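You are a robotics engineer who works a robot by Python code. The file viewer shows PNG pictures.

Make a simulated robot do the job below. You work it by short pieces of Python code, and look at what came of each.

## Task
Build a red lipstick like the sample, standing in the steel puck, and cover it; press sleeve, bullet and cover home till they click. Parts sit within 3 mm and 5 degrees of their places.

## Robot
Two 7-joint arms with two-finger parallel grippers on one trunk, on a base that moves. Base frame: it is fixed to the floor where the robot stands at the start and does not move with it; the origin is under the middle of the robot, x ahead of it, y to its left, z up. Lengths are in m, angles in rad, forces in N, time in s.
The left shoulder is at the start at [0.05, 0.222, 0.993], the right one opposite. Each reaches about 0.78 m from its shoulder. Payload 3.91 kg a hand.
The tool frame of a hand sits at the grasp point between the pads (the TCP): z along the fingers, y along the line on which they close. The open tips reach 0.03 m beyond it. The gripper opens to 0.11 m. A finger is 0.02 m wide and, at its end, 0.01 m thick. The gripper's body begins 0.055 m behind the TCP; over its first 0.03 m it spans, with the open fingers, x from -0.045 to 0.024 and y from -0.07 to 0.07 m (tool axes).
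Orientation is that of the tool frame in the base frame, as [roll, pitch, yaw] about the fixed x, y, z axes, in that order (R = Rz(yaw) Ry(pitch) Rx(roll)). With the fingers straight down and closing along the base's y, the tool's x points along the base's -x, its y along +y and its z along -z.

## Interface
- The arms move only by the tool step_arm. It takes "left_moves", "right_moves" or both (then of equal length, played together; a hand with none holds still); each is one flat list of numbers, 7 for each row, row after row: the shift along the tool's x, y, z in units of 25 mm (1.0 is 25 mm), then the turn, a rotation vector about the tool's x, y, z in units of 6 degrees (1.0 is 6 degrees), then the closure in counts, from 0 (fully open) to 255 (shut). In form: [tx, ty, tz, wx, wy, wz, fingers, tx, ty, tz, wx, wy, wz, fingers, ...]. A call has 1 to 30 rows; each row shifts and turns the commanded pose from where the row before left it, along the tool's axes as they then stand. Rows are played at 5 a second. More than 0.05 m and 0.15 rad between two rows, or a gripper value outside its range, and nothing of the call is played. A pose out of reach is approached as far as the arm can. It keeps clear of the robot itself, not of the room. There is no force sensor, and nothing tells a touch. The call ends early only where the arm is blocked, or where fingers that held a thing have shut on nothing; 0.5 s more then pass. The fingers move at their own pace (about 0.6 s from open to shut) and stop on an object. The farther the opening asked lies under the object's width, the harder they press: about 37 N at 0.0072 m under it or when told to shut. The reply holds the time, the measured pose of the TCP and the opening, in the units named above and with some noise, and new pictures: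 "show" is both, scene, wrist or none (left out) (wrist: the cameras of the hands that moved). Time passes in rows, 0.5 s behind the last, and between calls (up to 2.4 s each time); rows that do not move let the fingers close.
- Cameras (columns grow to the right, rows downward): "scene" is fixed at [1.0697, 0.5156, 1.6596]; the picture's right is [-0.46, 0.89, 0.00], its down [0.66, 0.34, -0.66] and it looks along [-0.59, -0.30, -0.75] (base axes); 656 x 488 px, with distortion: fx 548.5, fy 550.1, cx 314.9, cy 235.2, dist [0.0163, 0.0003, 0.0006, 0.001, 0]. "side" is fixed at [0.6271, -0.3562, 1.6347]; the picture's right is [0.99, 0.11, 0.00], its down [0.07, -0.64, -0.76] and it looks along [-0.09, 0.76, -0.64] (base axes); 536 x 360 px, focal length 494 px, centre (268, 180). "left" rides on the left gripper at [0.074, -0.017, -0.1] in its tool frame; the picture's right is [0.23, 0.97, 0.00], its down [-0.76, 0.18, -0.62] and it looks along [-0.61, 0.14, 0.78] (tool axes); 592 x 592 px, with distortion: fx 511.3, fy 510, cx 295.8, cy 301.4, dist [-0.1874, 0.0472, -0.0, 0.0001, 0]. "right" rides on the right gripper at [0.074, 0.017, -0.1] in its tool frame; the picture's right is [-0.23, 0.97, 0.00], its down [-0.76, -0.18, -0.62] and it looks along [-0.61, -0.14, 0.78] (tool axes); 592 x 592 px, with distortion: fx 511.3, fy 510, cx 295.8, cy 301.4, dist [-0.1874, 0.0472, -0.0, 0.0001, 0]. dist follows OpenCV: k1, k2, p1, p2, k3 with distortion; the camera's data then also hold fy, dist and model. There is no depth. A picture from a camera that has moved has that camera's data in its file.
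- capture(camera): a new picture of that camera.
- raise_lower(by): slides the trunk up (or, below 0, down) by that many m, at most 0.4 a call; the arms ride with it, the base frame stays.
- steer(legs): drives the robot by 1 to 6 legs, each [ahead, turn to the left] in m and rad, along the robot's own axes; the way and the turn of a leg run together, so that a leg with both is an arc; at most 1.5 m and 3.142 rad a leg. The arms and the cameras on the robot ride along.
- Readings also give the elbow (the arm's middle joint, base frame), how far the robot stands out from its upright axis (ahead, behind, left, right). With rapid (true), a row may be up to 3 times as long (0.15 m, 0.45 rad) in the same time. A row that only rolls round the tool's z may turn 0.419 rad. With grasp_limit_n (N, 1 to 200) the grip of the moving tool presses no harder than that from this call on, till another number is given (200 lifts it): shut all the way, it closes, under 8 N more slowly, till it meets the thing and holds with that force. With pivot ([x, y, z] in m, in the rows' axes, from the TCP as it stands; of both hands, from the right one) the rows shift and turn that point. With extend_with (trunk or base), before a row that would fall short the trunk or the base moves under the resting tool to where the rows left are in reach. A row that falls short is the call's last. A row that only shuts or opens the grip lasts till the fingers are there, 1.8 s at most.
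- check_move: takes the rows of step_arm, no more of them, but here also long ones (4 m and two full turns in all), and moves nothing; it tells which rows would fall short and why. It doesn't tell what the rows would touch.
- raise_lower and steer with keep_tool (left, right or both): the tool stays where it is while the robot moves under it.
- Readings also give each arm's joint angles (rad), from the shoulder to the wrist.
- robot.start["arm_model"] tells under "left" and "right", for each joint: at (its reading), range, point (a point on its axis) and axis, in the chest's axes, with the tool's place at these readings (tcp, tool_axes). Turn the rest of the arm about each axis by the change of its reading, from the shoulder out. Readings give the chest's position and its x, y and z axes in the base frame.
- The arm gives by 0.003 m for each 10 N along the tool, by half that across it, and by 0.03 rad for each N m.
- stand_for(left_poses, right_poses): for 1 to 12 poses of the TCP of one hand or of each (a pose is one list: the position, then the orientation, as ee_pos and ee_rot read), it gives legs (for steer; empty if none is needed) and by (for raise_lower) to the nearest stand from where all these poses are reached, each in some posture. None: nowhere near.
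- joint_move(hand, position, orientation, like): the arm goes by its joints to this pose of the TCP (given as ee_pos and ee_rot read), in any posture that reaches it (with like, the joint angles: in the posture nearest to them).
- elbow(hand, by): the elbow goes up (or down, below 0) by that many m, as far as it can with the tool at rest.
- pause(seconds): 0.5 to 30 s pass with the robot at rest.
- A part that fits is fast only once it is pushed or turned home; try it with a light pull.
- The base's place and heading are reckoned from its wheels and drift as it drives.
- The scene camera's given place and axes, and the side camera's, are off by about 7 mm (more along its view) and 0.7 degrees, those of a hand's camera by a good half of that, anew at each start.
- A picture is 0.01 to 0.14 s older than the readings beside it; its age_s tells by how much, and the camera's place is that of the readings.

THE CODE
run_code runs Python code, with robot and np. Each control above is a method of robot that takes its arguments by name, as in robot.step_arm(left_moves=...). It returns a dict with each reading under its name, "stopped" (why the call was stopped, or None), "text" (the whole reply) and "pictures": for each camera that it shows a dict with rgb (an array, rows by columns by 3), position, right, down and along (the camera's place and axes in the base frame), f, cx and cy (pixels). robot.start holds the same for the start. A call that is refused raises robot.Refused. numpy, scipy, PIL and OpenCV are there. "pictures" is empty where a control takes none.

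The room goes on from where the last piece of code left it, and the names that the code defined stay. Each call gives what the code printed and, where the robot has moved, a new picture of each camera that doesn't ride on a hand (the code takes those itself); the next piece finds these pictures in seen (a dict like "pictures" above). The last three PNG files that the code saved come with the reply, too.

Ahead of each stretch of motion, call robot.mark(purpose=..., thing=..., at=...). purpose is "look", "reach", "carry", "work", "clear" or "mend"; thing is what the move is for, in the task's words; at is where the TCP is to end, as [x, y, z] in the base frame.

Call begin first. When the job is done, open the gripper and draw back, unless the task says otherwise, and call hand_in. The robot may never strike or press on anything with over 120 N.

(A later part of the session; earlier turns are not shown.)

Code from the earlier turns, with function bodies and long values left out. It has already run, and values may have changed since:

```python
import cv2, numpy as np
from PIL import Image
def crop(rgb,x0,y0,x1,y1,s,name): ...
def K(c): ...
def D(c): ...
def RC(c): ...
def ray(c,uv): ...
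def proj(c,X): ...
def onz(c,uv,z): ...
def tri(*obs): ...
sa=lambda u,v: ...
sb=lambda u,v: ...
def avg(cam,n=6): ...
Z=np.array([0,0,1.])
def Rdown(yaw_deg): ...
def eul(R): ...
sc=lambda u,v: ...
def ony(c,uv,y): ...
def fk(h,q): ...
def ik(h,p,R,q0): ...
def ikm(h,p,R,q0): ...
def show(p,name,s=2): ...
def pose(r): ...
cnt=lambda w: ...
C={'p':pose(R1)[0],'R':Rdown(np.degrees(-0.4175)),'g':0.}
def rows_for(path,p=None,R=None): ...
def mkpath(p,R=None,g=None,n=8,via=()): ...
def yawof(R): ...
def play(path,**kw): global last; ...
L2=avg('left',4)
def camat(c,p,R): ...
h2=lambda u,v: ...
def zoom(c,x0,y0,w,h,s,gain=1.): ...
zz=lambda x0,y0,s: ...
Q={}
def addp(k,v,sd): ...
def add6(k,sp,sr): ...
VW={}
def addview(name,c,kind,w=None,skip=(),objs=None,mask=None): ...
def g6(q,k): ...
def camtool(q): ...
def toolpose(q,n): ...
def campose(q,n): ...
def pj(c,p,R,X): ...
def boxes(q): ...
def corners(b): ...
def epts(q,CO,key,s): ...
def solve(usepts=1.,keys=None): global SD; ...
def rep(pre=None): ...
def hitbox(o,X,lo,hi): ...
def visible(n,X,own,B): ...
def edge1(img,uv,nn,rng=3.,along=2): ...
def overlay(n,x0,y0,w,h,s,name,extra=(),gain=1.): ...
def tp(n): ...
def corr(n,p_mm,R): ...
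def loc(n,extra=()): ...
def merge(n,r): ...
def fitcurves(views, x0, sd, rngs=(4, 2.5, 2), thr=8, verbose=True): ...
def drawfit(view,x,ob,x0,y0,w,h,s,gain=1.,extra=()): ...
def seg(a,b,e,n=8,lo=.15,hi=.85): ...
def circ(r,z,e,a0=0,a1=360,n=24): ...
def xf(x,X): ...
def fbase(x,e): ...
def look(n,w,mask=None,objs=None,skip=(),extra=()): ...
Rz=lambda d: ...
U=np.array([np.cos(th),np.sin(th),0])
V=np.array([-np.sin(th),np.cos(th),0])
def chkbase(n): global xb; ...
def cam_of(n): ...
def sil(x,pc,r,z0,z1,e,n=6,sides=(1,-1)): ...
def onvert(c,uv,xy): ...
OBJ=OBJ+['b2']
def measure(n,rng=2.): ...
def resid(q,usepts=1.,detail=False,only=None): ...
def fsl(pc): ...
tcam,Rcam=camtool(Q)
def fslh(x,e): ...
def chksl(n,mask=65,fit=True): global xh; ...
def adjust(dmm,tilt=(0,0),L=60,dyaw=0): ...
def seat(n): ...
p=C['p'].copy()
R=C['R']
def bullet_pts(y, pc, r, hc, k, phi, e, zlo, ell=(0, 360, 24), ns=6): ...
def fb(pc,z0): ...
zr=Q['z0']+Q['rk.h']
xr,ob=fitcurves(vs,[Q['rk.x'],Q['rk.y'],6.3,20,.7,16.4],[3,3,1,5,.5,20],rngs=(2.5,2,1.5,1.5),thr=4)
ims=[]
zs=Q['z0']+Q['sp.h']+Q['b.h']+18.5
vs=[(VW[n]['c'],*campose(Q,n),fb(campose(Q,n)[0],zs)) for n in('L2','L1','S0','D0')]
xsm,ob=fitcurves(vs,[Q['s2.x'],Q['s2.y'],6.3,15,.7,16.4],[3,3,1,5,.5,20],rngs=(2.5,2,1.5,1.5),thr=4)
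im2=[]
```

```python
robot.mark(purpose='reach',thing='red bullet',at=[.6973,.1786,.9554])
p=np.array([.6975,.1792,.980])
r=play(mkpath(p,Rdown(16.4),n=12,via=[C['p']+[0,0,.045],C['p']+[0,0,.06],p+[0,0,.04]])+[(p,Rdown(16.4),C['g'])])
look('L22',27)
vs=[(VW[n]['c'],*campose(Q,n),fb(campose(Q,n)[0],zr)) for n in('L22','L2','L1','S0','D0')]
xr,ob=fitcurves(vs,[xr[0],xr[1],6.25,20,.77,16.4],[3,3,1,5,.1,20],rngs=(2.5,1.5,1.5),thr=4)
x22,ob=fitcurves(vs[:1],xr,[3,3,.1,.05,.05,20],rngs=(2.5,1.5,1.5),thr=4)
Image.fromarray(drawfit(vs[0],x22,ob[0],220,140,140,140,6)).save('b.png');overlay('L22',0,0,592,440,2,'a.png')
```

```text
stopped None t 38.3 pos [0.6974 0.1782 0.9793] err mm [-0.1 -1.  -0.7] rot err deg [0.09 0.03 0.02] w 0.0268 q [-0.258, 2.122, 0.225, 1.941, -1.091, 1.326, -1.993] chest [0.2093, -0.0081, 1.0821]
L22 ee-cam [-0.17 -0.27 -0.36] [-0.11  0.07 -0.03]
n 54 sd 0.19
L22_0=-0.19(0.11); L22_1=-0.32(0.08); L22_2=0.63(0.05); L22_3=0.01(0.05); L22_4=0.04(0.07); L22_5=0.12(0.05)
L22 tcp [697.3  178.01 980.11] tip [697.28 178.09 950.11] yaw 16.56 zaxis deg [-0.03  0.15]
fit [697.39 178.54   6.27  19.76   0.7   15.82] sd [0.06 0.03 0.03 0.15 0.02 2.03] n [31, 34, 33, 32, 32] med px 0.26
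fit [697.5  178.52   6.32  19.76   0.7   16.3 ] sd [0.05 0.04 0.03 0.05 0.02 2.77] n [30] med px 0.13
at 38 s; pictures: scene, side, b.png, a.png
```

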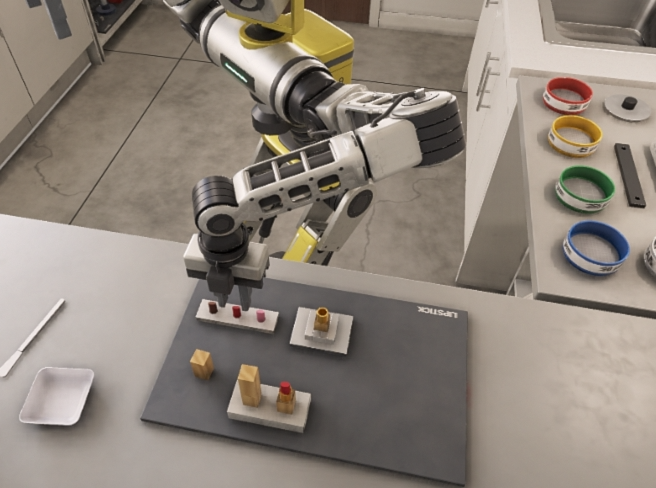

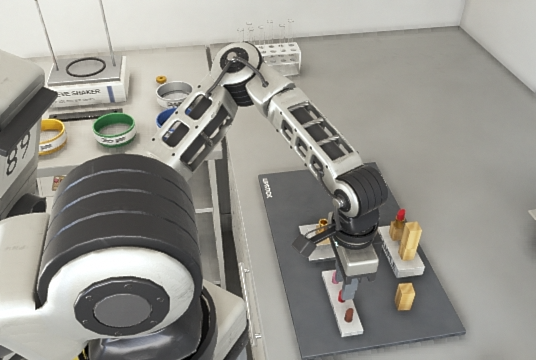

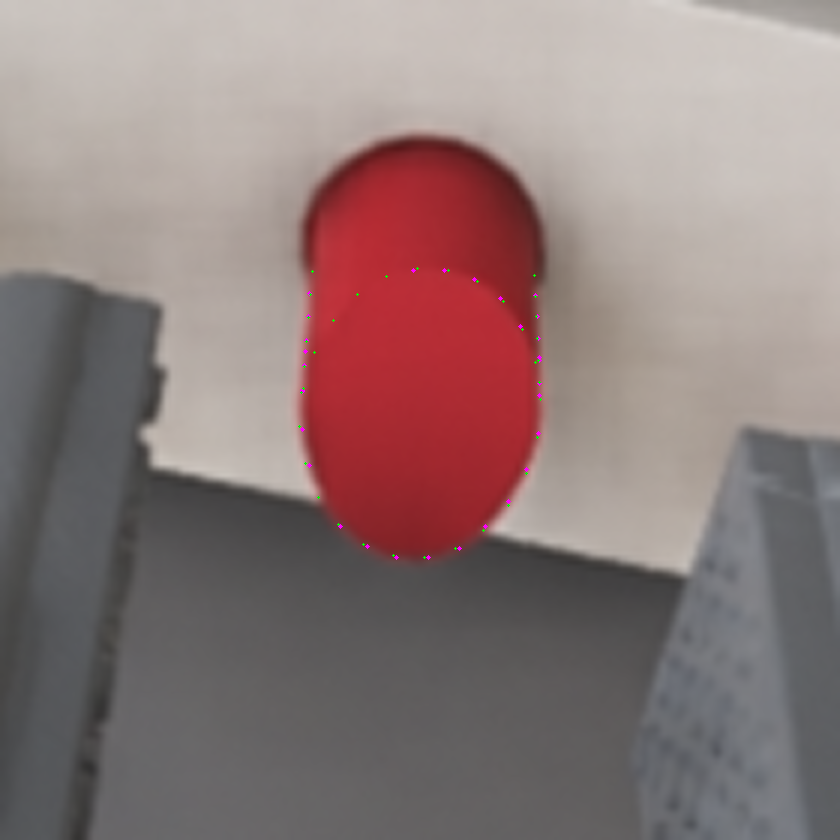

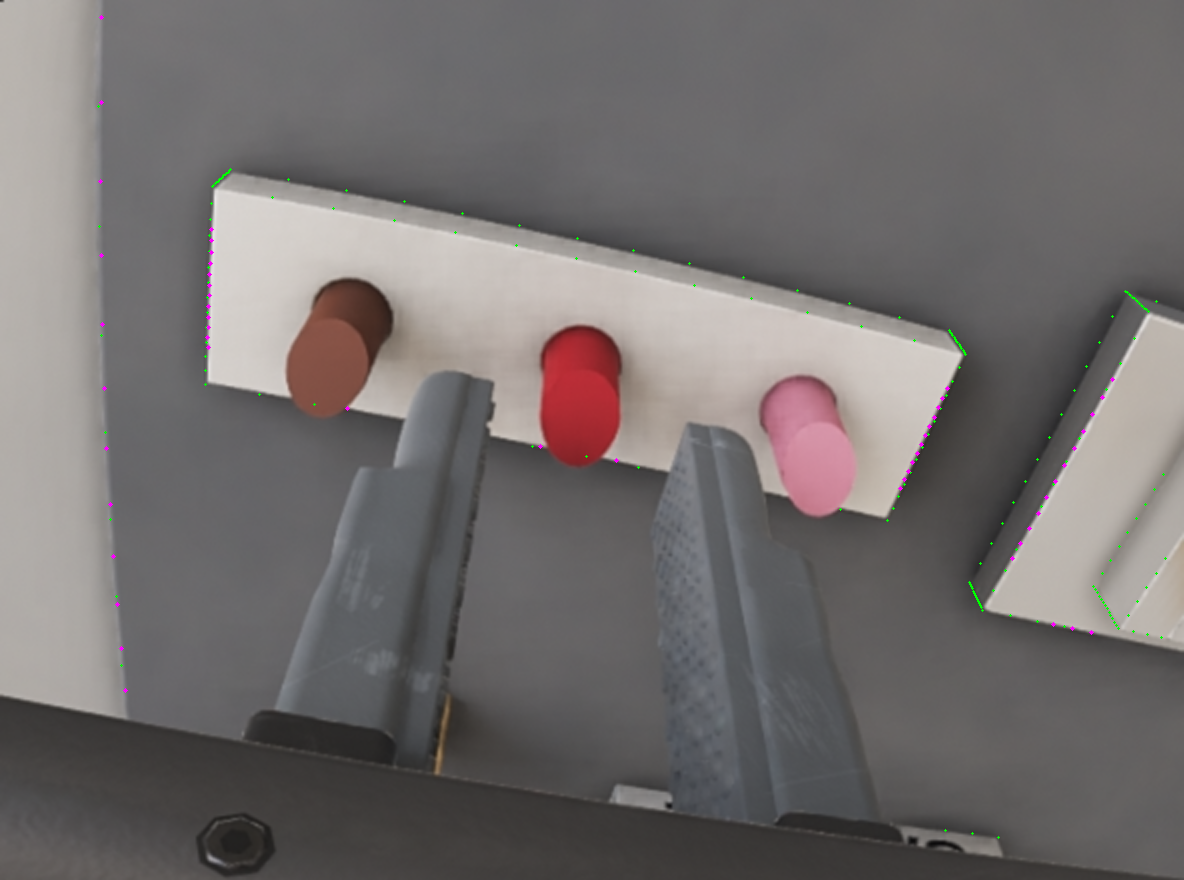

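```python
p,R=corr('L22',[697.45,178.53,955.6],Rdown(16.4))
r=play(mkpath(p,R,cnt(.02),n=5)+[(p,R,cnt(.02)),(p,R,255.)],grasp_limit_n=12)
p23,R23=look('L23',12.5,50)
BU=dict(r=6.3,k=.72)
FL=np.diag([-1,1,-1.])  # upright frame (x forward, z up) -> tool
def fbh(L=None):
    def f(x,e):
        y=np.r_[x[:5],0];pc=FL@tcam
        X=bullet_pts(y,pc,BU['r'],0,BU['k'],x[5],e,-(15 if L is None else x[6]-2),ns=10)
        if L is not None: X=np.concatenate([X,xf(y,circ(BU['r'],-x[6],e,191-70,191+70,11))])
        return X@FL
    return f
ex=FL@(R23.T@(np.array([697.45,178.53,zr+19.76])-p23));print(ex)
vw=(L23,tcam,Rcam,fbh());xbu,ob=fitcurves([vw],np.r_[ex,0,0,0],[1,1,.2,1,1,5],rngs=(3,2,2),thr=5)
Image.fromarray(drawfit(vw,xbu,ob[0],220,150,140,150,6)).save('b.png')
```

```text
stopped None t 40.6 pos [0.6963 0.179  0.9559] err mm [-1.4 -0.7  0.4] rot err deg [-0.03 -0.08 -0.11] w 0.0113 q [-0.302, 2.101, 0.208, 1.963, -1.138, 1.264, -1.981] chest [0.2093, -0.0081, 1.0821]
L23 ee-cam [-0.67  1.89  0.86] [-0.03  0.1  -0.01]
n 49 sd 0.47
L23_0=0.85(0.11); L23_1=-0.24(0.07); L23_2=-0.20(0.05); L23_3=0.01(0.05); L23_4=0.03(0.06); L23_5=0.05(0.05)
L23 tcp [697.48 177.82 955.27] tip [697.55 177.74 925.27] yaw 16.19 zaxis deg [ 0.13 -0.15]
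[  0.138    0.7534 -18.3888]
fit [  0.26   0.11 -18.35   0.48   0.36   1.93] sd [0.13 0.05 0.19 0.39 1.06 1.66] n [30] med px 0.19
at 41 s; pictures: scene, side, b.png
```

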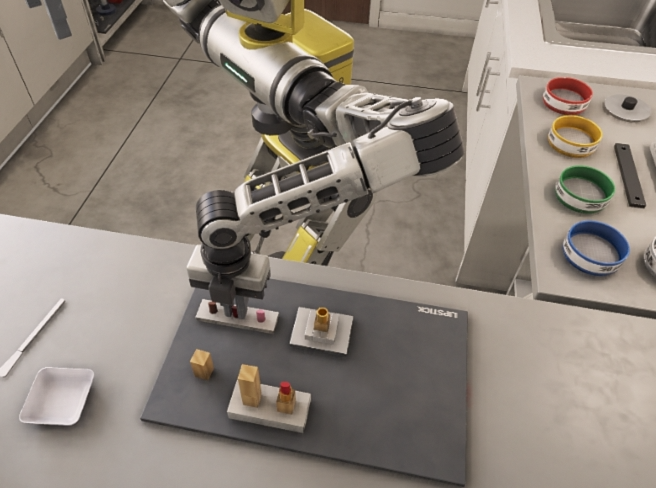

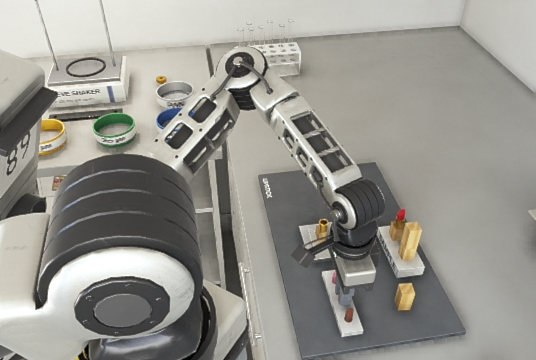

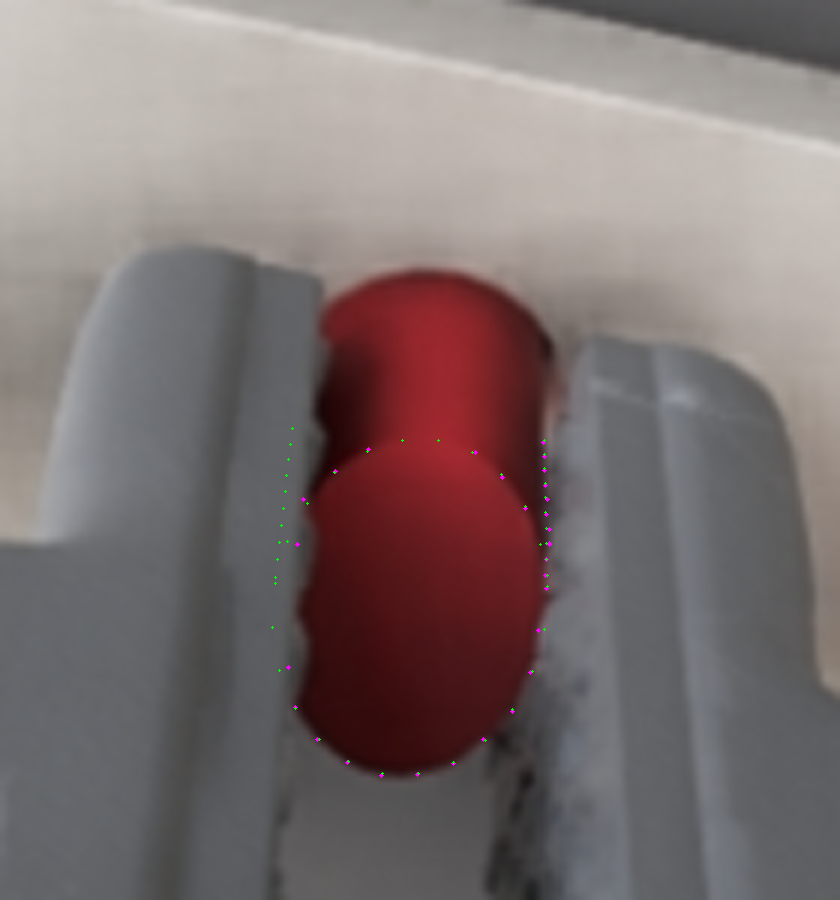

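```python
def fcup(x,e): return np.concatenate([circ(x[3],0,e,-40,130,12),circ(x[4],0,e,n=24)])+x[:3]
xc,_=fitcurves([(L21,*campose(Q,'L21'),fcup)],[657.6,312.8,966.9,8.5,6.7],[2,2,.1,.3,.3],rngs=(3,2,1.5),thr=5)
robot.mark(purpose='carry',thing='red bullet',at=[.6576,.3128,1.018])
p0=C['p'].copy();R0=C['R'];up=[(p0+Z*z,R0,255.) for z in(.002,.007,.015)]
C['p']=up[-1][0];p=np.array([xc[0]+.1,xc[1]+.7,1018.6])/1e3
path=up+mkpath(p,Rdown(16.4),n=12,via=[C['p']+[0,0,.075],p+[0,0,.035]]);C['p']=p0
r=play(path+[path[-1]])
xbu=np.r_[xbu,28.5]
def chkb(n,fit=True):
    global xbu
    p,R=look(n,12.5,50,skip=('b2',));c=globals()[n]
    vw=(c,tcam,Rcam,fbh(1));x,ob=fitcurves([vw],xbu,[1,1,.2,1,.5,3,2],rngs=(3,2,1.5),thr=5)
    if fit: xbu=x
    y=np.r_[xbu[:5],0];bb=p+R@FL@xf(y,np.array([[0,0,-xbu[6]]]))[0];tt=p+R@FL@xbu[:3];ax=(bb-tt)/xbu[6]
    print('bottom',bb,'off',bb-xc[:3],'tilt',np.degrees(ax[:2]),'slant centre over rim',tt[2]-xc[2])
    ring=[(circ(rr,0,0,n=40)+xc[:3]-p)@R for rr in xc[3:5]]
    Image.fromarray(drawfit(vw,xbu,ob[0],235,140,115,150,7,1.2,extra=ring)).save('a.png')
chkb('L24')
S2=avg('scene');D2=avg('side')
Image.fromarray(np.hstack([zoom(S2,297,275,50,65,12),zoom(D2,300,190,50,65,12)])).save('b.png')
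```

```text
fit [657.9  312.75 966.9    8.75   6.78] sd [0.06 0.06 0.1  0.05 0.03] n [29] med px 0.28
stopped None t 44.0 pos [0.6582 0.3136 1.0181] err mm [ 0.2  0.1 -0.5] rot err deg [0.03 0.01 0.19] w 0.0113 q [0.625, 2.021, -0.496, 1.932, -1.171, 1.602, -2.311] chest [0.207, -0.0072, 1.0836]
L24 ee-cam [-0.22  0.19  0.83] [-0.01  0.05  0.05]
n 51 sd 0.2
L24_0=0.28(0.08); L24_1=-0.01(0.14); L24_2=0.60(0.10); L24_3=-0.09(0.07); L24_4=0.03(0.05); L24_5=0.02(0.03)
L24 tcp [ 658.59  313.5  1018.28] tip [658.58 313.47 988.28] yaw 16.59 zaxis deg [-0.01 -0.05]
fit [  0.24   0.07 -18.24   0.34   0.97   1.87  29.25] sd [0.13 0.04 0.2  0.22 0.8  1.33 0.77] n [37] med px 0.09
bottom [658.2581 313.619  970.7895] off [0.3559 0.8658 3.8871] tilt [-1.0425 -0.0011] slant centre over rim 33.13702619065032
at 44 s; pictures: scene, side, a.png, b.png
```

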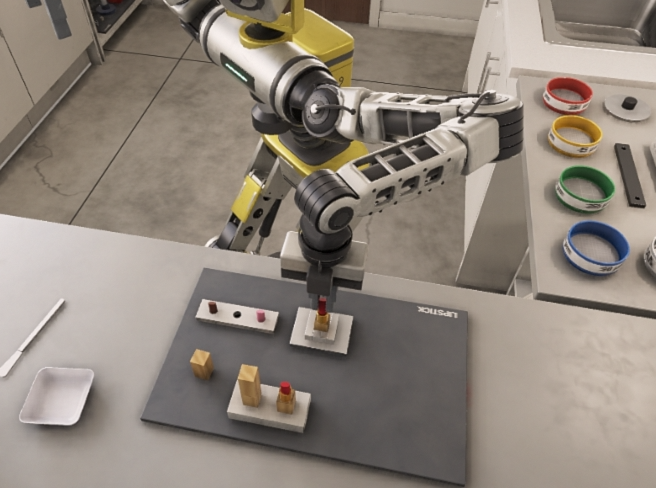

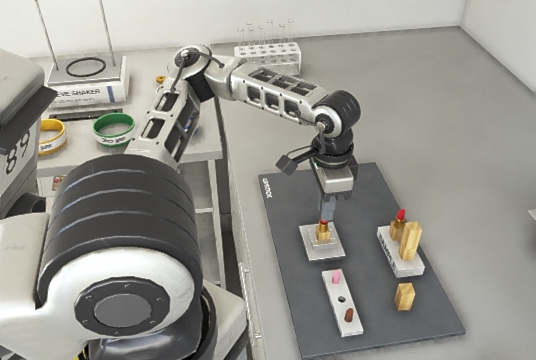

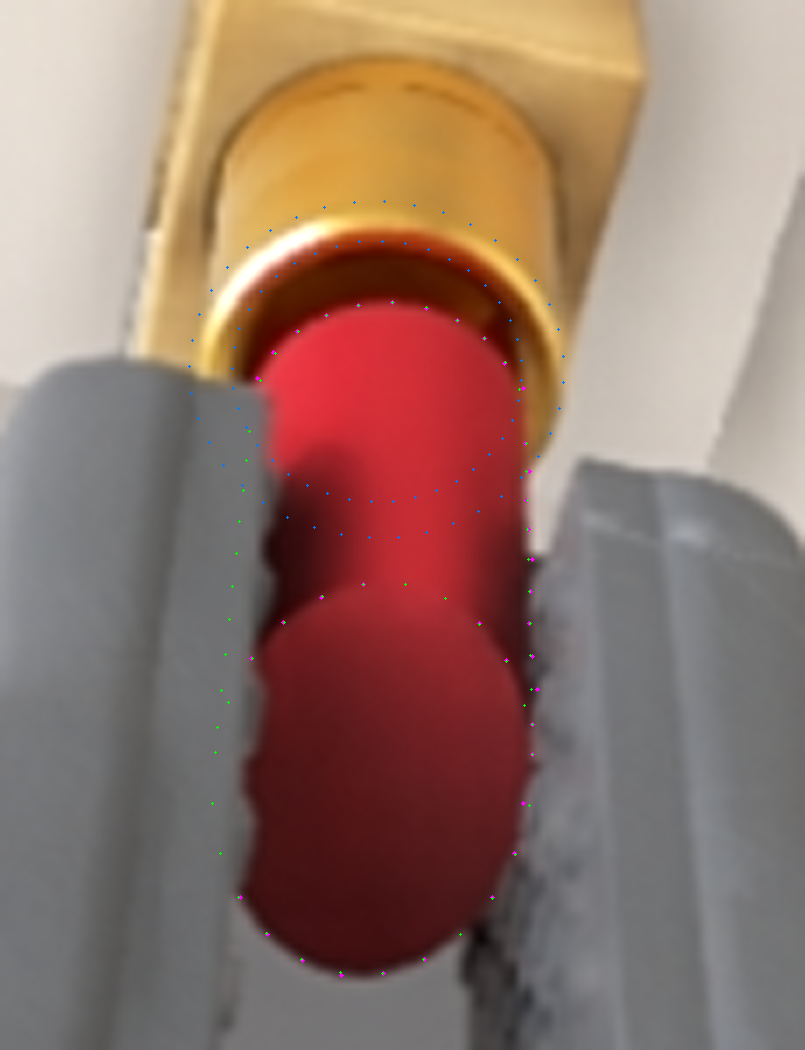

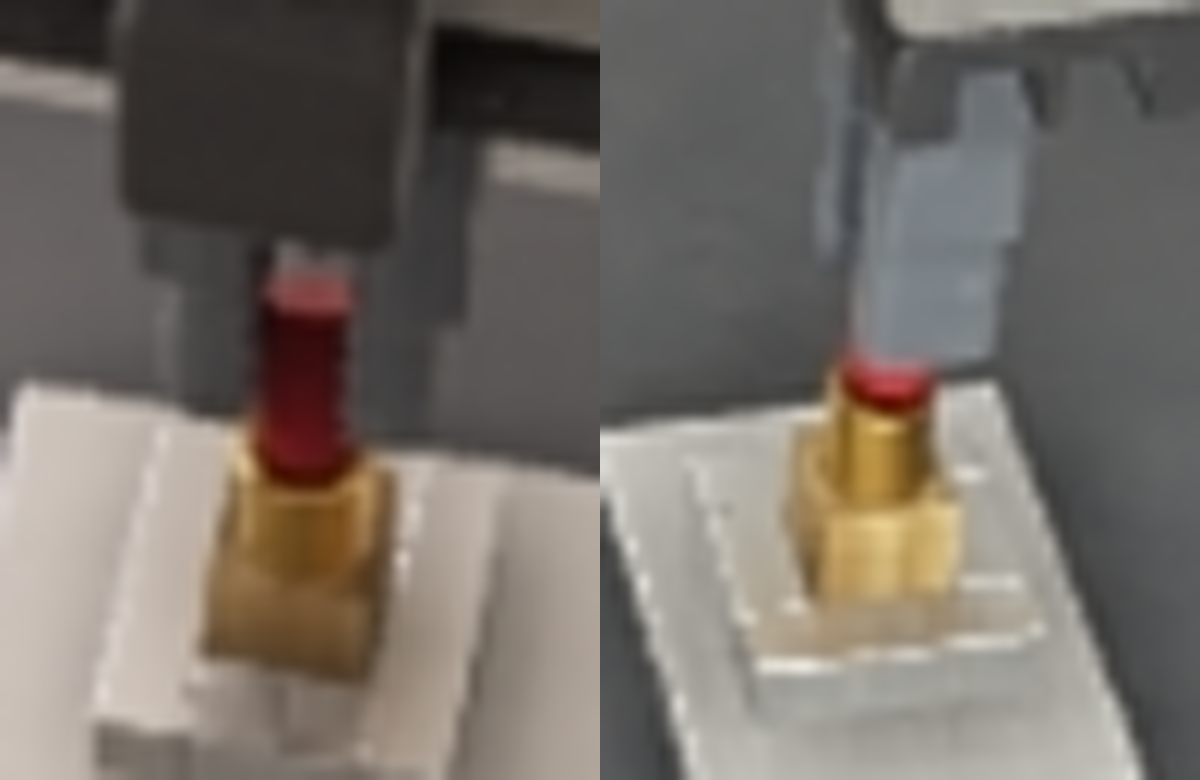

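```python
p,R=adjust([-.3,-.75,-3.5])
r=play(mkpath(p,R,n=3)+[(p,R,255.)])
chkb('L25',fit=False)
```

```text
stopped None t 45.1 pos [0.6575 0.3128 1.0146] err mm [-0.2  0.1 -0.5] rot err deg [0.03 0.01 0.19] w 0.0113 q [0.63, 2.023, -0.511, 1.944, -1.175, 1.59, -2.306] chest [0.2071, -0.0072, 1.0836]
L25 ee-cam [1.59 0.84 1.42] [-0.    0.07 -0.01]
n 43 sd 0.2
L25_0=0.48(0.11); L25_1=0.22(0.10); L25_2=0.61(0.11); L25_3=-0.02(0.05); L25_4=0.04(0.07); L25_5=0.02(0.03)
L25 tcp [ 657.18  312.6  1014.5 ] tip [657.17 312.61 984.5 ] yaw 16.62 zaxis deg [-0.02  0.02]
fit [  0.24   0.06 -18.22   0.32   1.2    1.88  31.2 ] sd [0.12 0.04 0.18 0.21 0.56 1.31 0.59] n [31] med px 0.11
bottom [656.8477 312.7712 967.0123] off [-1.0545  0.018   0.11  ] tilt [-1.0441  0.0626] slant centre over rim 29.359821399724865
at 45 s; pictures: scene, side, a.png
```

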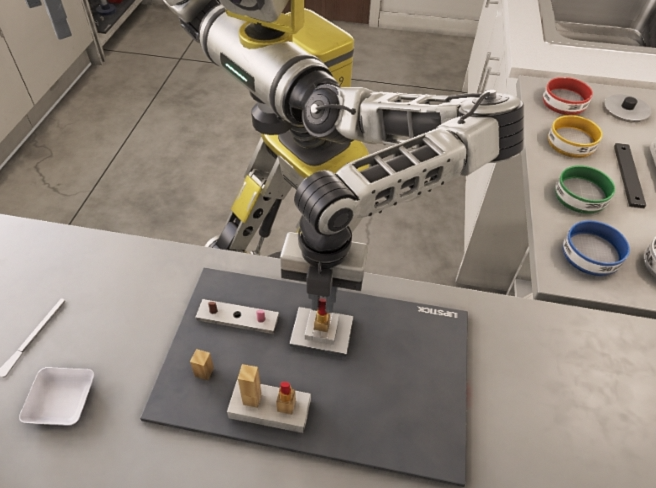

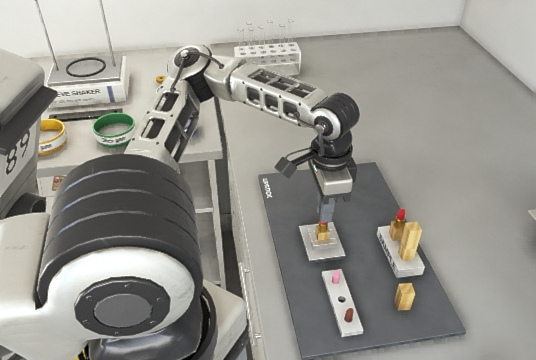

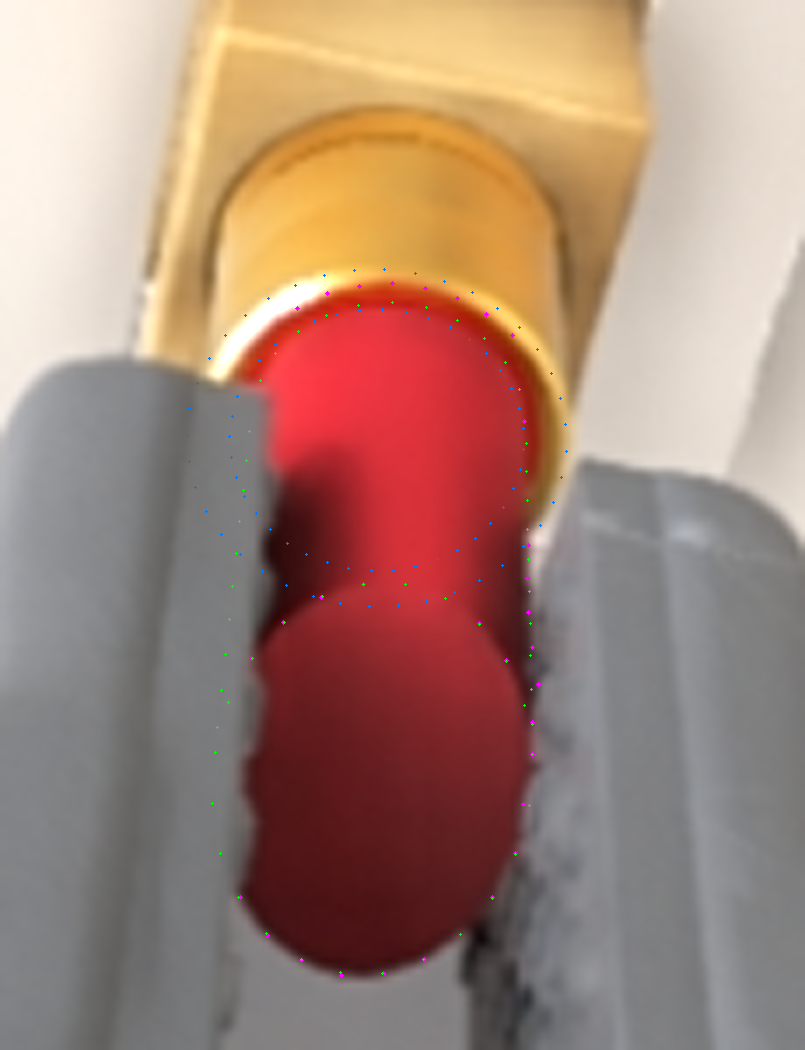

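```python
p,R=adjust(U*1.1+V*.0)
r=play([(p,R,255.),(p,R,255.)])
chkb('L26',fit=False)
Image.fromarray(np.hstack([zoom(c,255,150,75,80,6) for c in(L24,L25,L26)])).save('b.png')
```

```text
stopped None t 45.7 pos [0.6578 0.3122 1.0143] err mm [-1.  -0.8 -0.8] rot err deg [0.03 0.01 0.19] w 0.0113 q [0.627, 2.019, -0.51, 1.939, -1.176, 1.592, -2.307] chest [0.2071, -0.0072, 1.0836]
L26 ee-cam [-0.72 -0.27  1.15] [0.04 0.16 0.08]
n 50 sd 0.2
L26_0=0.18(0.08); L26_1=0.86(0.10); L26_2=0.78(0.11); L26_3=-0.01(0.05); L26_4=0.06(0.05); L26_5=0.06(0.03)
L26 tcp [ 658.34  313.19 1014.51] tip [658.35 313.19 984.51] yaw 16.61 zaxis deg [ 0.01 -0.  ]
fit [  0.21   0.06 -18.19   0.29   1.25   1.81  28.66] sd [0.12 0.04 0.18 0.18 0.55 1.31 0.52] n [35] med px 0.06
bottom [658.0299 313.3542 967.015 ] off [0.1277 0.6011 0.1126] tilt [-1.0225  0.0465] slant centre over rim 29.36267084930921
at 46 s; pictures: scene, side, a.png, b.png
```

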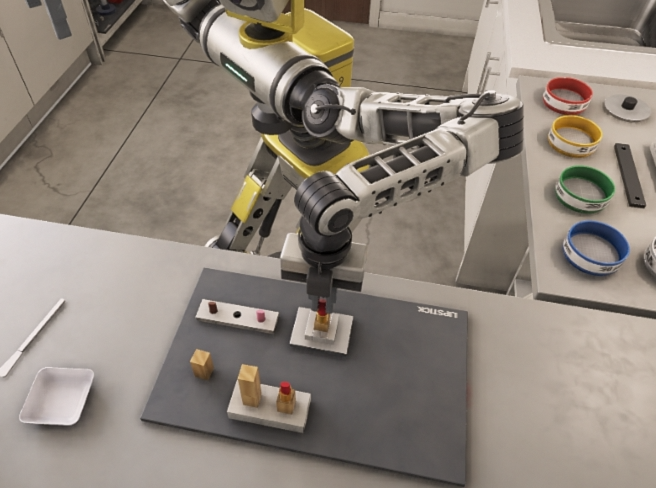

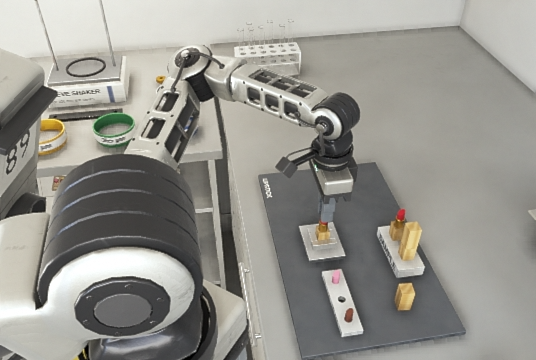

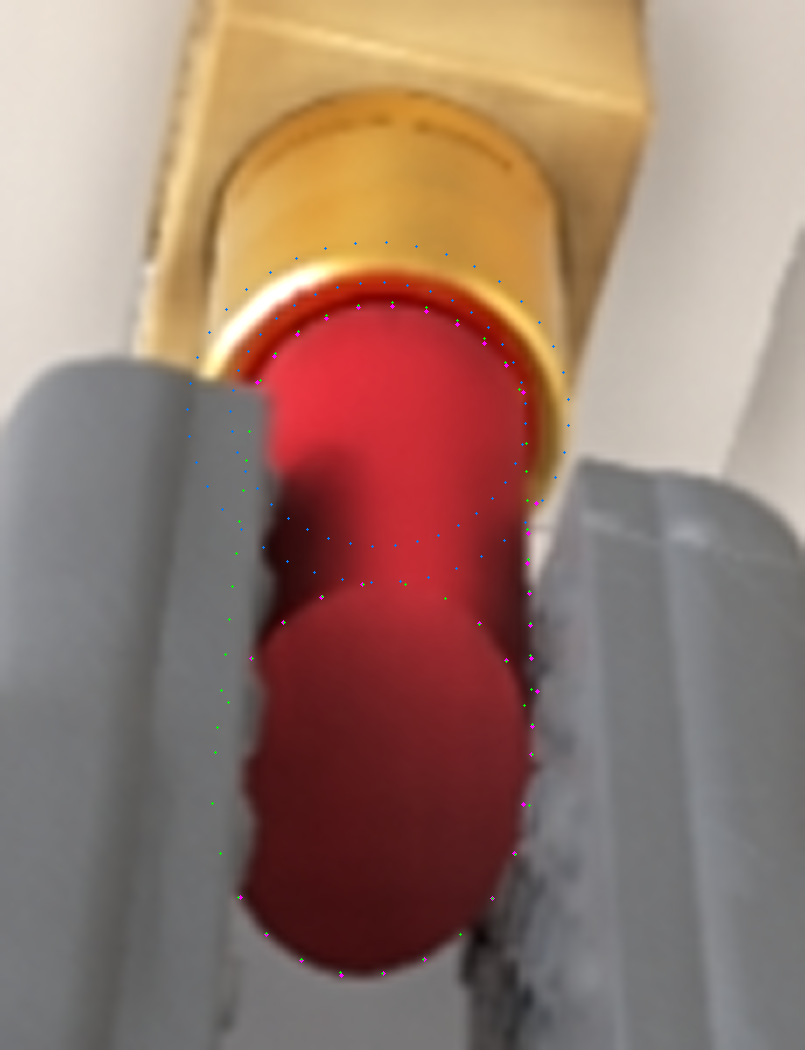

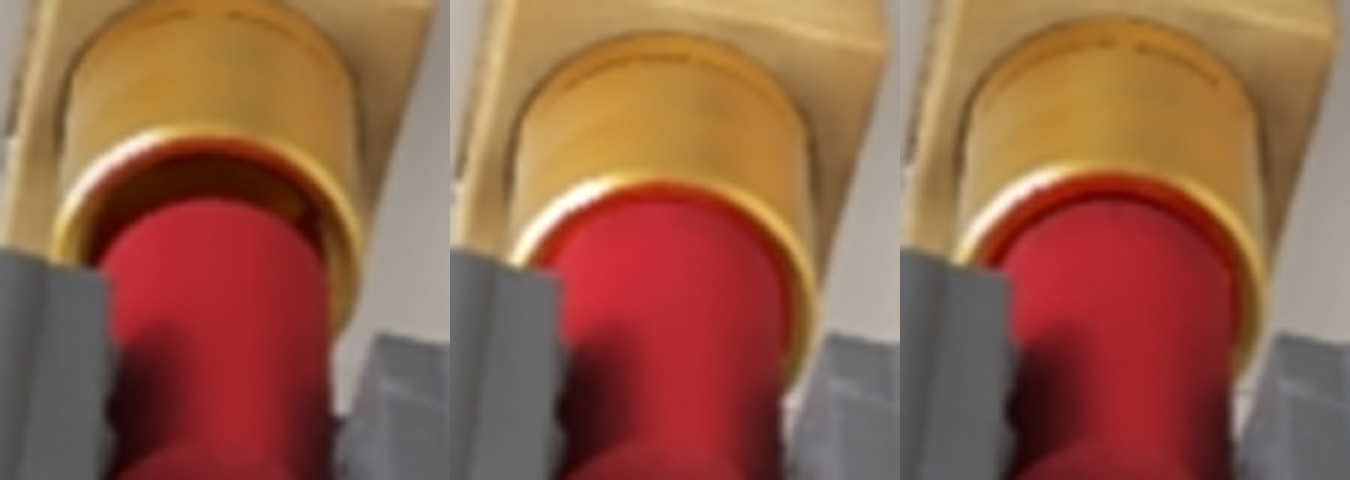

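```python
robot.mark(purpose='work',thing='red bullet',at=[.6582,.3128,.9995])
p,R=adjust(-V*.25-Z*.2)
r=play([(p,R,255.),(p-Z*.001,R,255.),(p-Z*.002,R,255.),(p-Z*.003,R,255.)])
def seatb(n):
    p,R=look(n,12.5,50,skip=('b2',));c=globals()[n]
    vw=(c,tcam,Rcam,fbh());x,ob=fitcurves([vw],xbu[:6],[.05,1,2,1,.5,3],rngs=(3,2,1.5),thr=5)
    print('give',round(p[2]-C['p'][2]*1e3,2),'slant centre over base top',round(p[2]+x[2]-(Q['z0']+Q['pk.h']+Q['b.h']),2),'slip',round(x[2]-xbu[2],2))
    Image.fromarray(zoom(c,220,120,140,180,5)).save('a.png')
seatb('L27')
```

```text
stopped None t 46.8 pos [0.6591 0.3124 1.0121] err mm [ 0.3 -0.4  0.2] rot err deg [0.09 0.03 0.19] w 0.0113 q [0.625, 2.016, -0.511, 1.943, -1.182, 1.587, -2.306] chest [0.2071, -0.0072, 1.0836]
L27 ee-cam [0.75 0.07 0.9 ] [0.   0.16 0.01]
n 42 sd 0.22
L27_0=0.12(0.12); L27_1=0.08(0.10); L27_2=0.59(0.11); L27_3=-0.00(0.05); L27_4=0.05(0.07); L27_5=0.02(0.03)
L27 tcp [ 658.84  312.44 1012.24] tip [658.84 312.48 982.24] yaw 16.61 zaxis deg [0.   0.08]
fit [  0.24   0.06 -18.22   0.38   1.     1.87] sd [0.05 0.03 0.1  0.3  0.5  1.31] n [26] med px 0.1
give 0.34 slant centre over base top 45.72 slip 0.02
at 47 s; pictures: scene, side, a.png
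```

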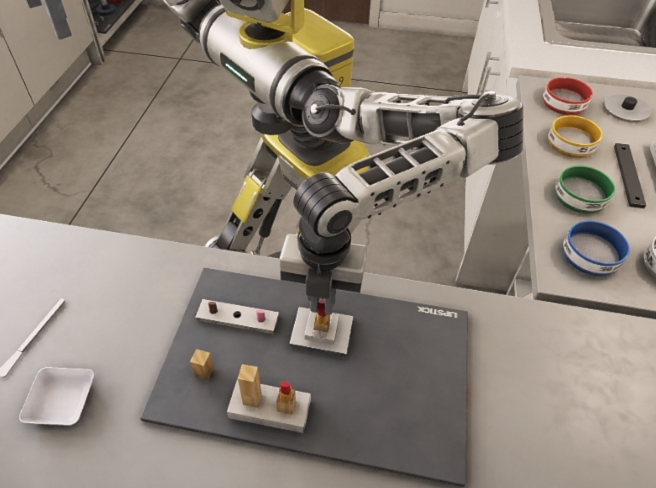

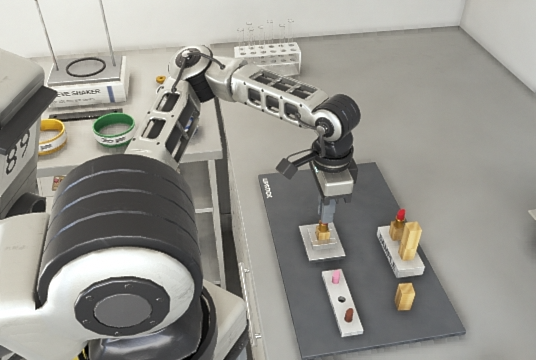

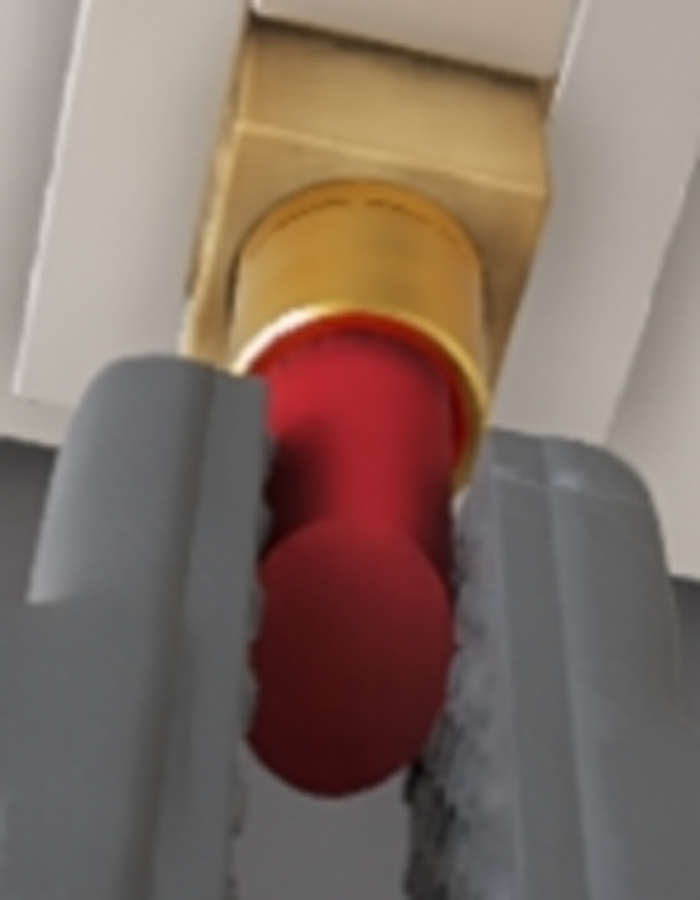

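```python
R=C['R'];p1=C['p']+[-.0003,.0004,-.001];p=p1-Z*.0115
r=play([(p1-Z*z,R,255.) for z in(0,.002,.0045,.007,.0095,.0115,.013,.0145)])
seatb('L28')
```

```text
stopped None t 48.5 pos [0.6584 0.3129 0.9993] err mm [-0.1 -0.3  2.9] rot err deg [ 0.07 -0.1   0.19] w 0.0113 q [0.634, 2.016, -0.559, 1.96, -1.199, 1.546, -2.304] chest [0.2066, -0.0074, 1.0837]
L28 ee-cam [ 0.69  1.04 -0.41] [ 0.03  0.07 -0.  ]
n 38 sd 0.08
L28_0=0.16(0.09); L28_1=0.14(0.09); L28_2=0.17(0.10); L28_3=0.01(0.06); L28_4=-0.01(0.06); L28_5=-0.01(0.04)
L28 tcp [658.21 312.52 999.68] tip [658.29 312.55 969.68] yaw 16.59 zaxis deg [0.15 0.06]
fit [  0.24   0.09 -18.22   0.47   1.     1.72] sd [0.05 0.04 0.1  0.3  0.5  1.42] n [25] med px 0.15
give 3.28 slant centre over base top 33.16 slip 0.02
at 49 s; pictures: scene, side, a.png
```

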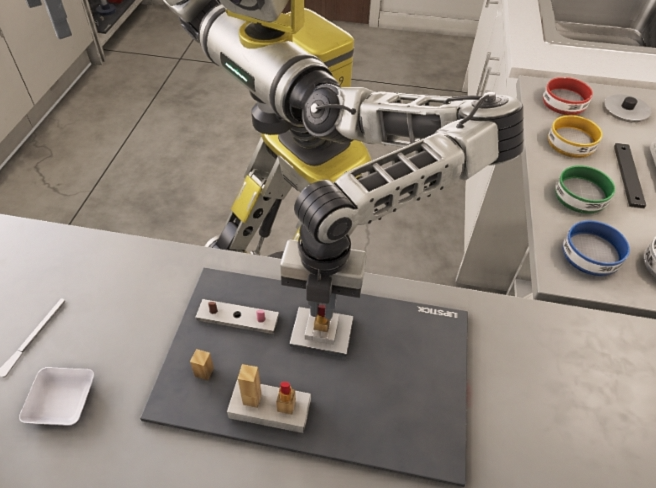

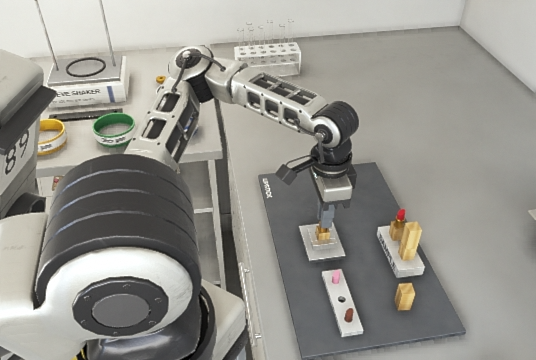

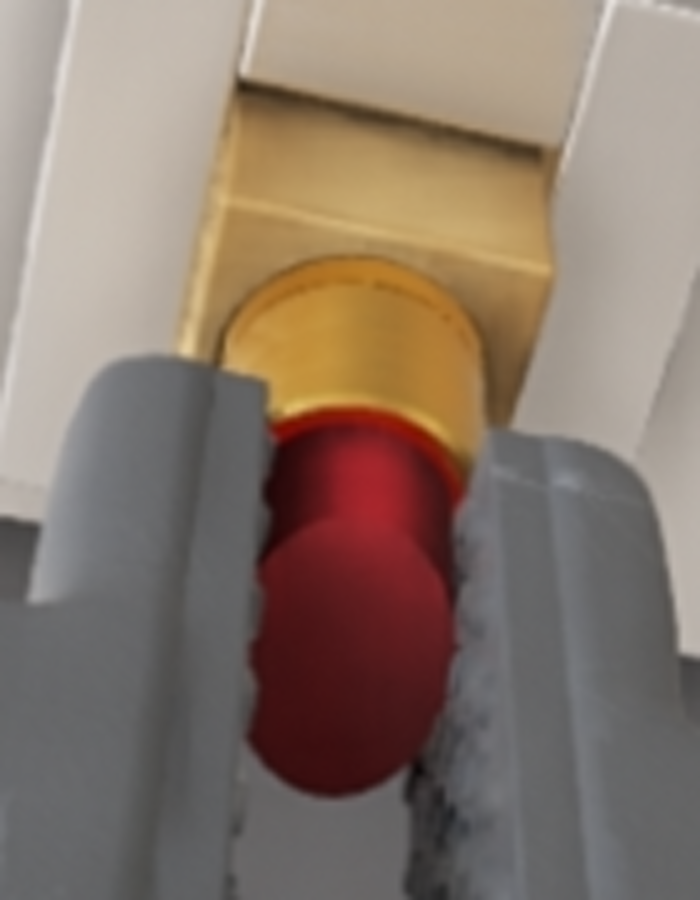

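```python
p=C['p'].copy();p[2]=1.0035
r=play(mkpath(p,n=4))
seatb('L29')
Image.fromarray(np.hstack([zoom(L28,230,120,130,165,5),zoom(L29,230,120,130,165,5)])).save('a.png')
```

```text
stopped None t 49.5 pos [0.6582 0.3125 1.0029] err mm [-0.3 -0.7 -0.6] rot err deg [0.03 0.01 0.19] w 0.0113 q [0.634, 2.018, -0.546, 1.957, -1.192, 1.559, -2.304] chest [0.2071, -0.0072, 1.0836]
L29 ee-cam [-0.17 -0.43 -0.58] [0.   0.16 0.  ]
n 39 sd 0.18
L29_0=-0.04(0.09); L29_1=-0.20(0.10); L29_2=0.02(0.10); L29_3=-0.03(0.06); L29_4=0.01(0.06); L29_5=-0.03(0.04)
L29 tcp [ 658.25  312.52 1003.21] tip [658.28 312.52 973.21] yaw 16.56 zaxis deg [0.06 0.  ]
fit [  0.23   0.1  -18.22   0.43   1.     2.16] sd [0.05 0.04 0.1  0.31 0.5  1.48] n [24] med px 0.15
give -0.29 slant centre over base top 36.69 slip 0.02
at 50 s; pictures: scene, side, a.png
```

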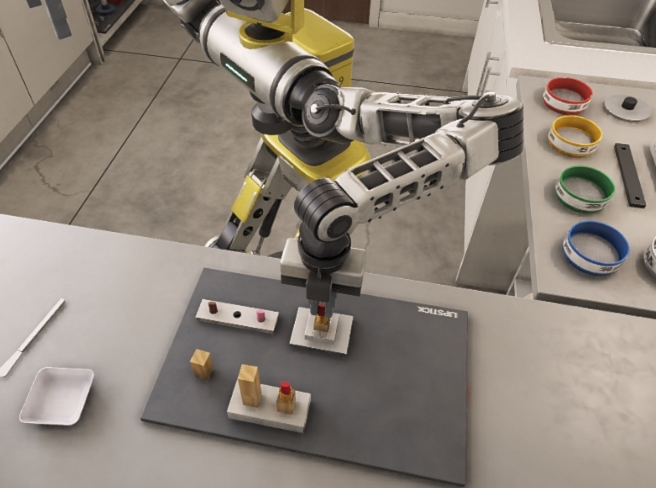

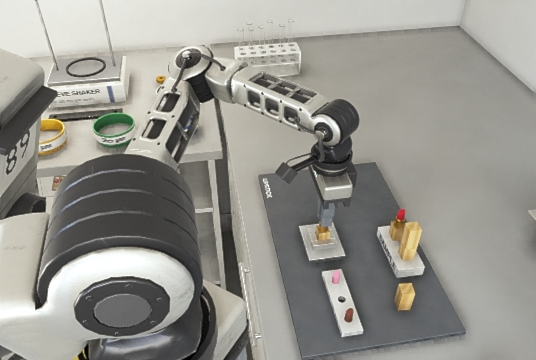

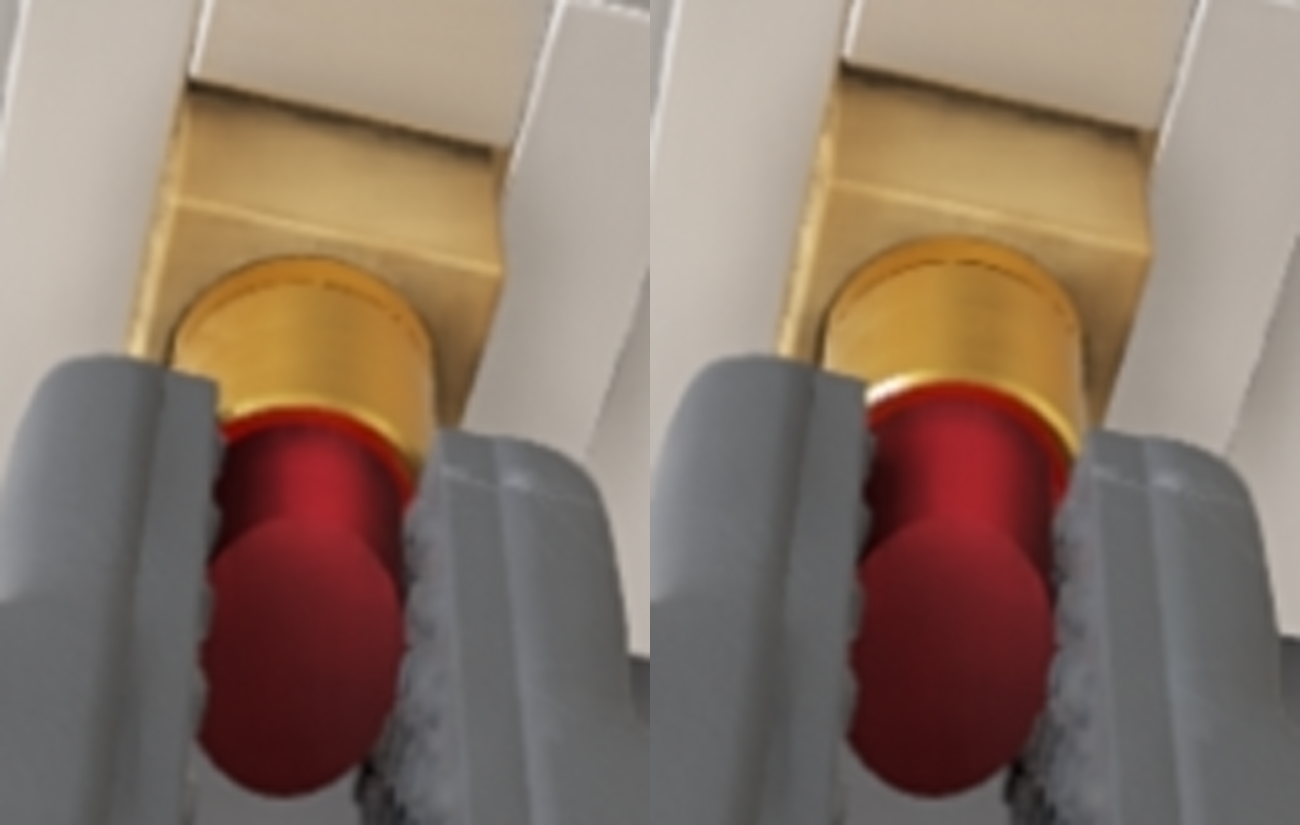

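```python
robot.mark(purpose='work',thing='red bullet',at=[.6582,.3126,.9995])
R=C['R'];p=C['p'].copy()
r=play([(np.r_[p[:2],z],R,255.) for z in(1.007,1.0095,1.0075,1.004,1.0005,.998,.996,.9945,.9935,.9935)],grasp_limit_n=17)
seatb('L30')
```

```text
stopped None t 51.7 pos [0.6577 0.3123 1.0007] err mm [-0.8 -0.9  7.2] rot err deg [ 0.07 -0.34  0.19] w 0.0107 q [0.641, 2.018, -0.567, 1.962, -1.199, 1.539, -2.306] chest [0.2065, -0.009, 1.0837]
L30 ee-cam [ 0.6  -0.33  2.37] [ 0.09  0.06 -0.16]
n 38 sd 0.07
L30_0=0.60(0.09); L30_1=0.22(0.09); L30_2=-0.03(0.10); L30_3=0.01(0.06); L30_4=-0.01(0.06); L30_5=-0.03(0.04)
L30 tcp [658.   312.69 999.48] tip [658.2  312.71 969.48] yaw 16.64 zaxis deg [0.38 0.04]
fit [  0.24   0.12 -18.23   0.28   0.99   1.22] sd [0.05 0.04 0.1  0.37 0.49 1.41] n [26] med px 0.17
give 5.98 slant centre over base top 32.95 slip 0.01
at 52 s; pictures: scene, side, a.png
```

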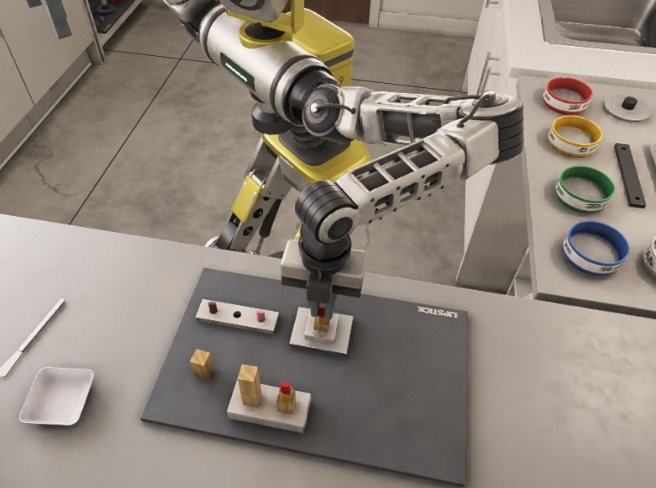

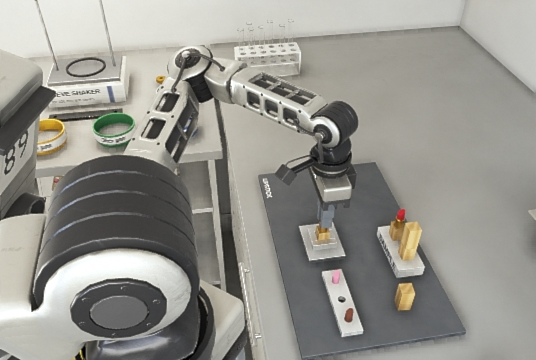

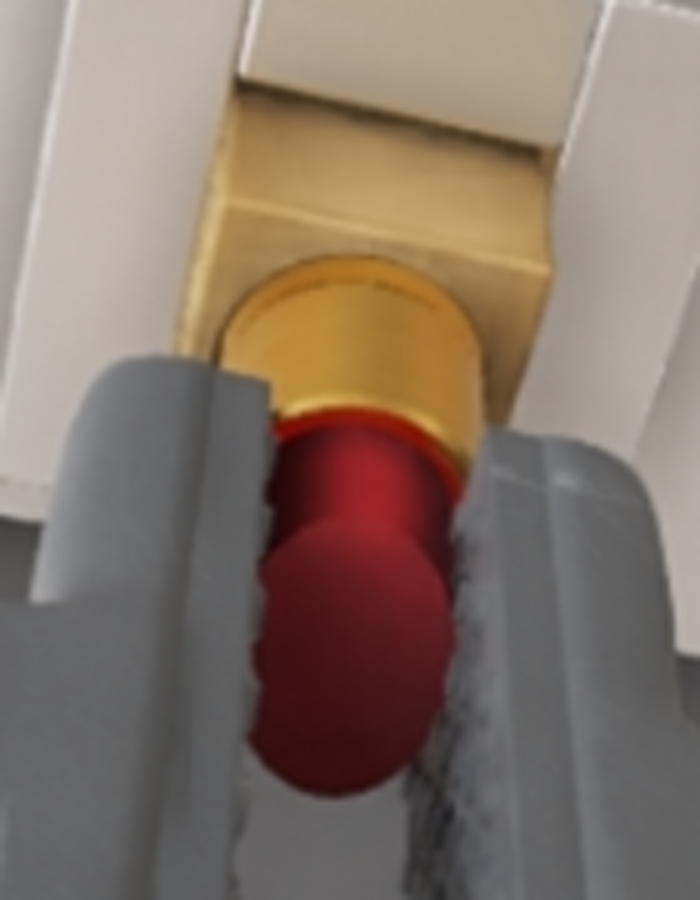

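```python
r=play([(np.r_[p[:2],z],R,255.) for z in(.996,.9985,1.0,1.001,1.002,1.0028)])
seatb('L31')
Image.fromarray(np.hstack([zoom(L30,230,120,130,165,5),zoom(L31,230,120,130,165,5)])).save('a.png')
```

```text
stopped None t 53.1 pos [0.6595 0.3133 1.0018] err mm [ 1.   0.1 -1. ] rot err deg [-0.1   0.03  0.14] w 0.0107 q [0.634, 2.014, -0.548, 1.953, -1.194, 1.559, -2.306] chest [0.2078, -0.0077, 1.0829]
L31 ee-cam [-0.58  1.11 -1.31] [-0.2   0.17 -0.  ]
n 39 sd 0.16
L31_0=-1.00(0.09); L31_1=0.35(0.10); L31_2=0.13(0.10); L31_3=-0.02(0.06); L31_4=0.01(0.06); L31_5=-0.01(0.04)
L31 tcp [ 658.79  313.1  1002.58] tip [658.81 313.08 972.58] yaw 16.53 zaxis deg [ 0.04 -0.02]
fit [  0.24   0.13 -18.22   0.25   0.98   1.84] sd [0.05 0.04 0.1  0.34 0.49 1.5 ] n [26] med px 0.2
give -0.22 slant centre over base top 36.06 slip 0.02
at 53 s; pictures: scene, side, a.png
```

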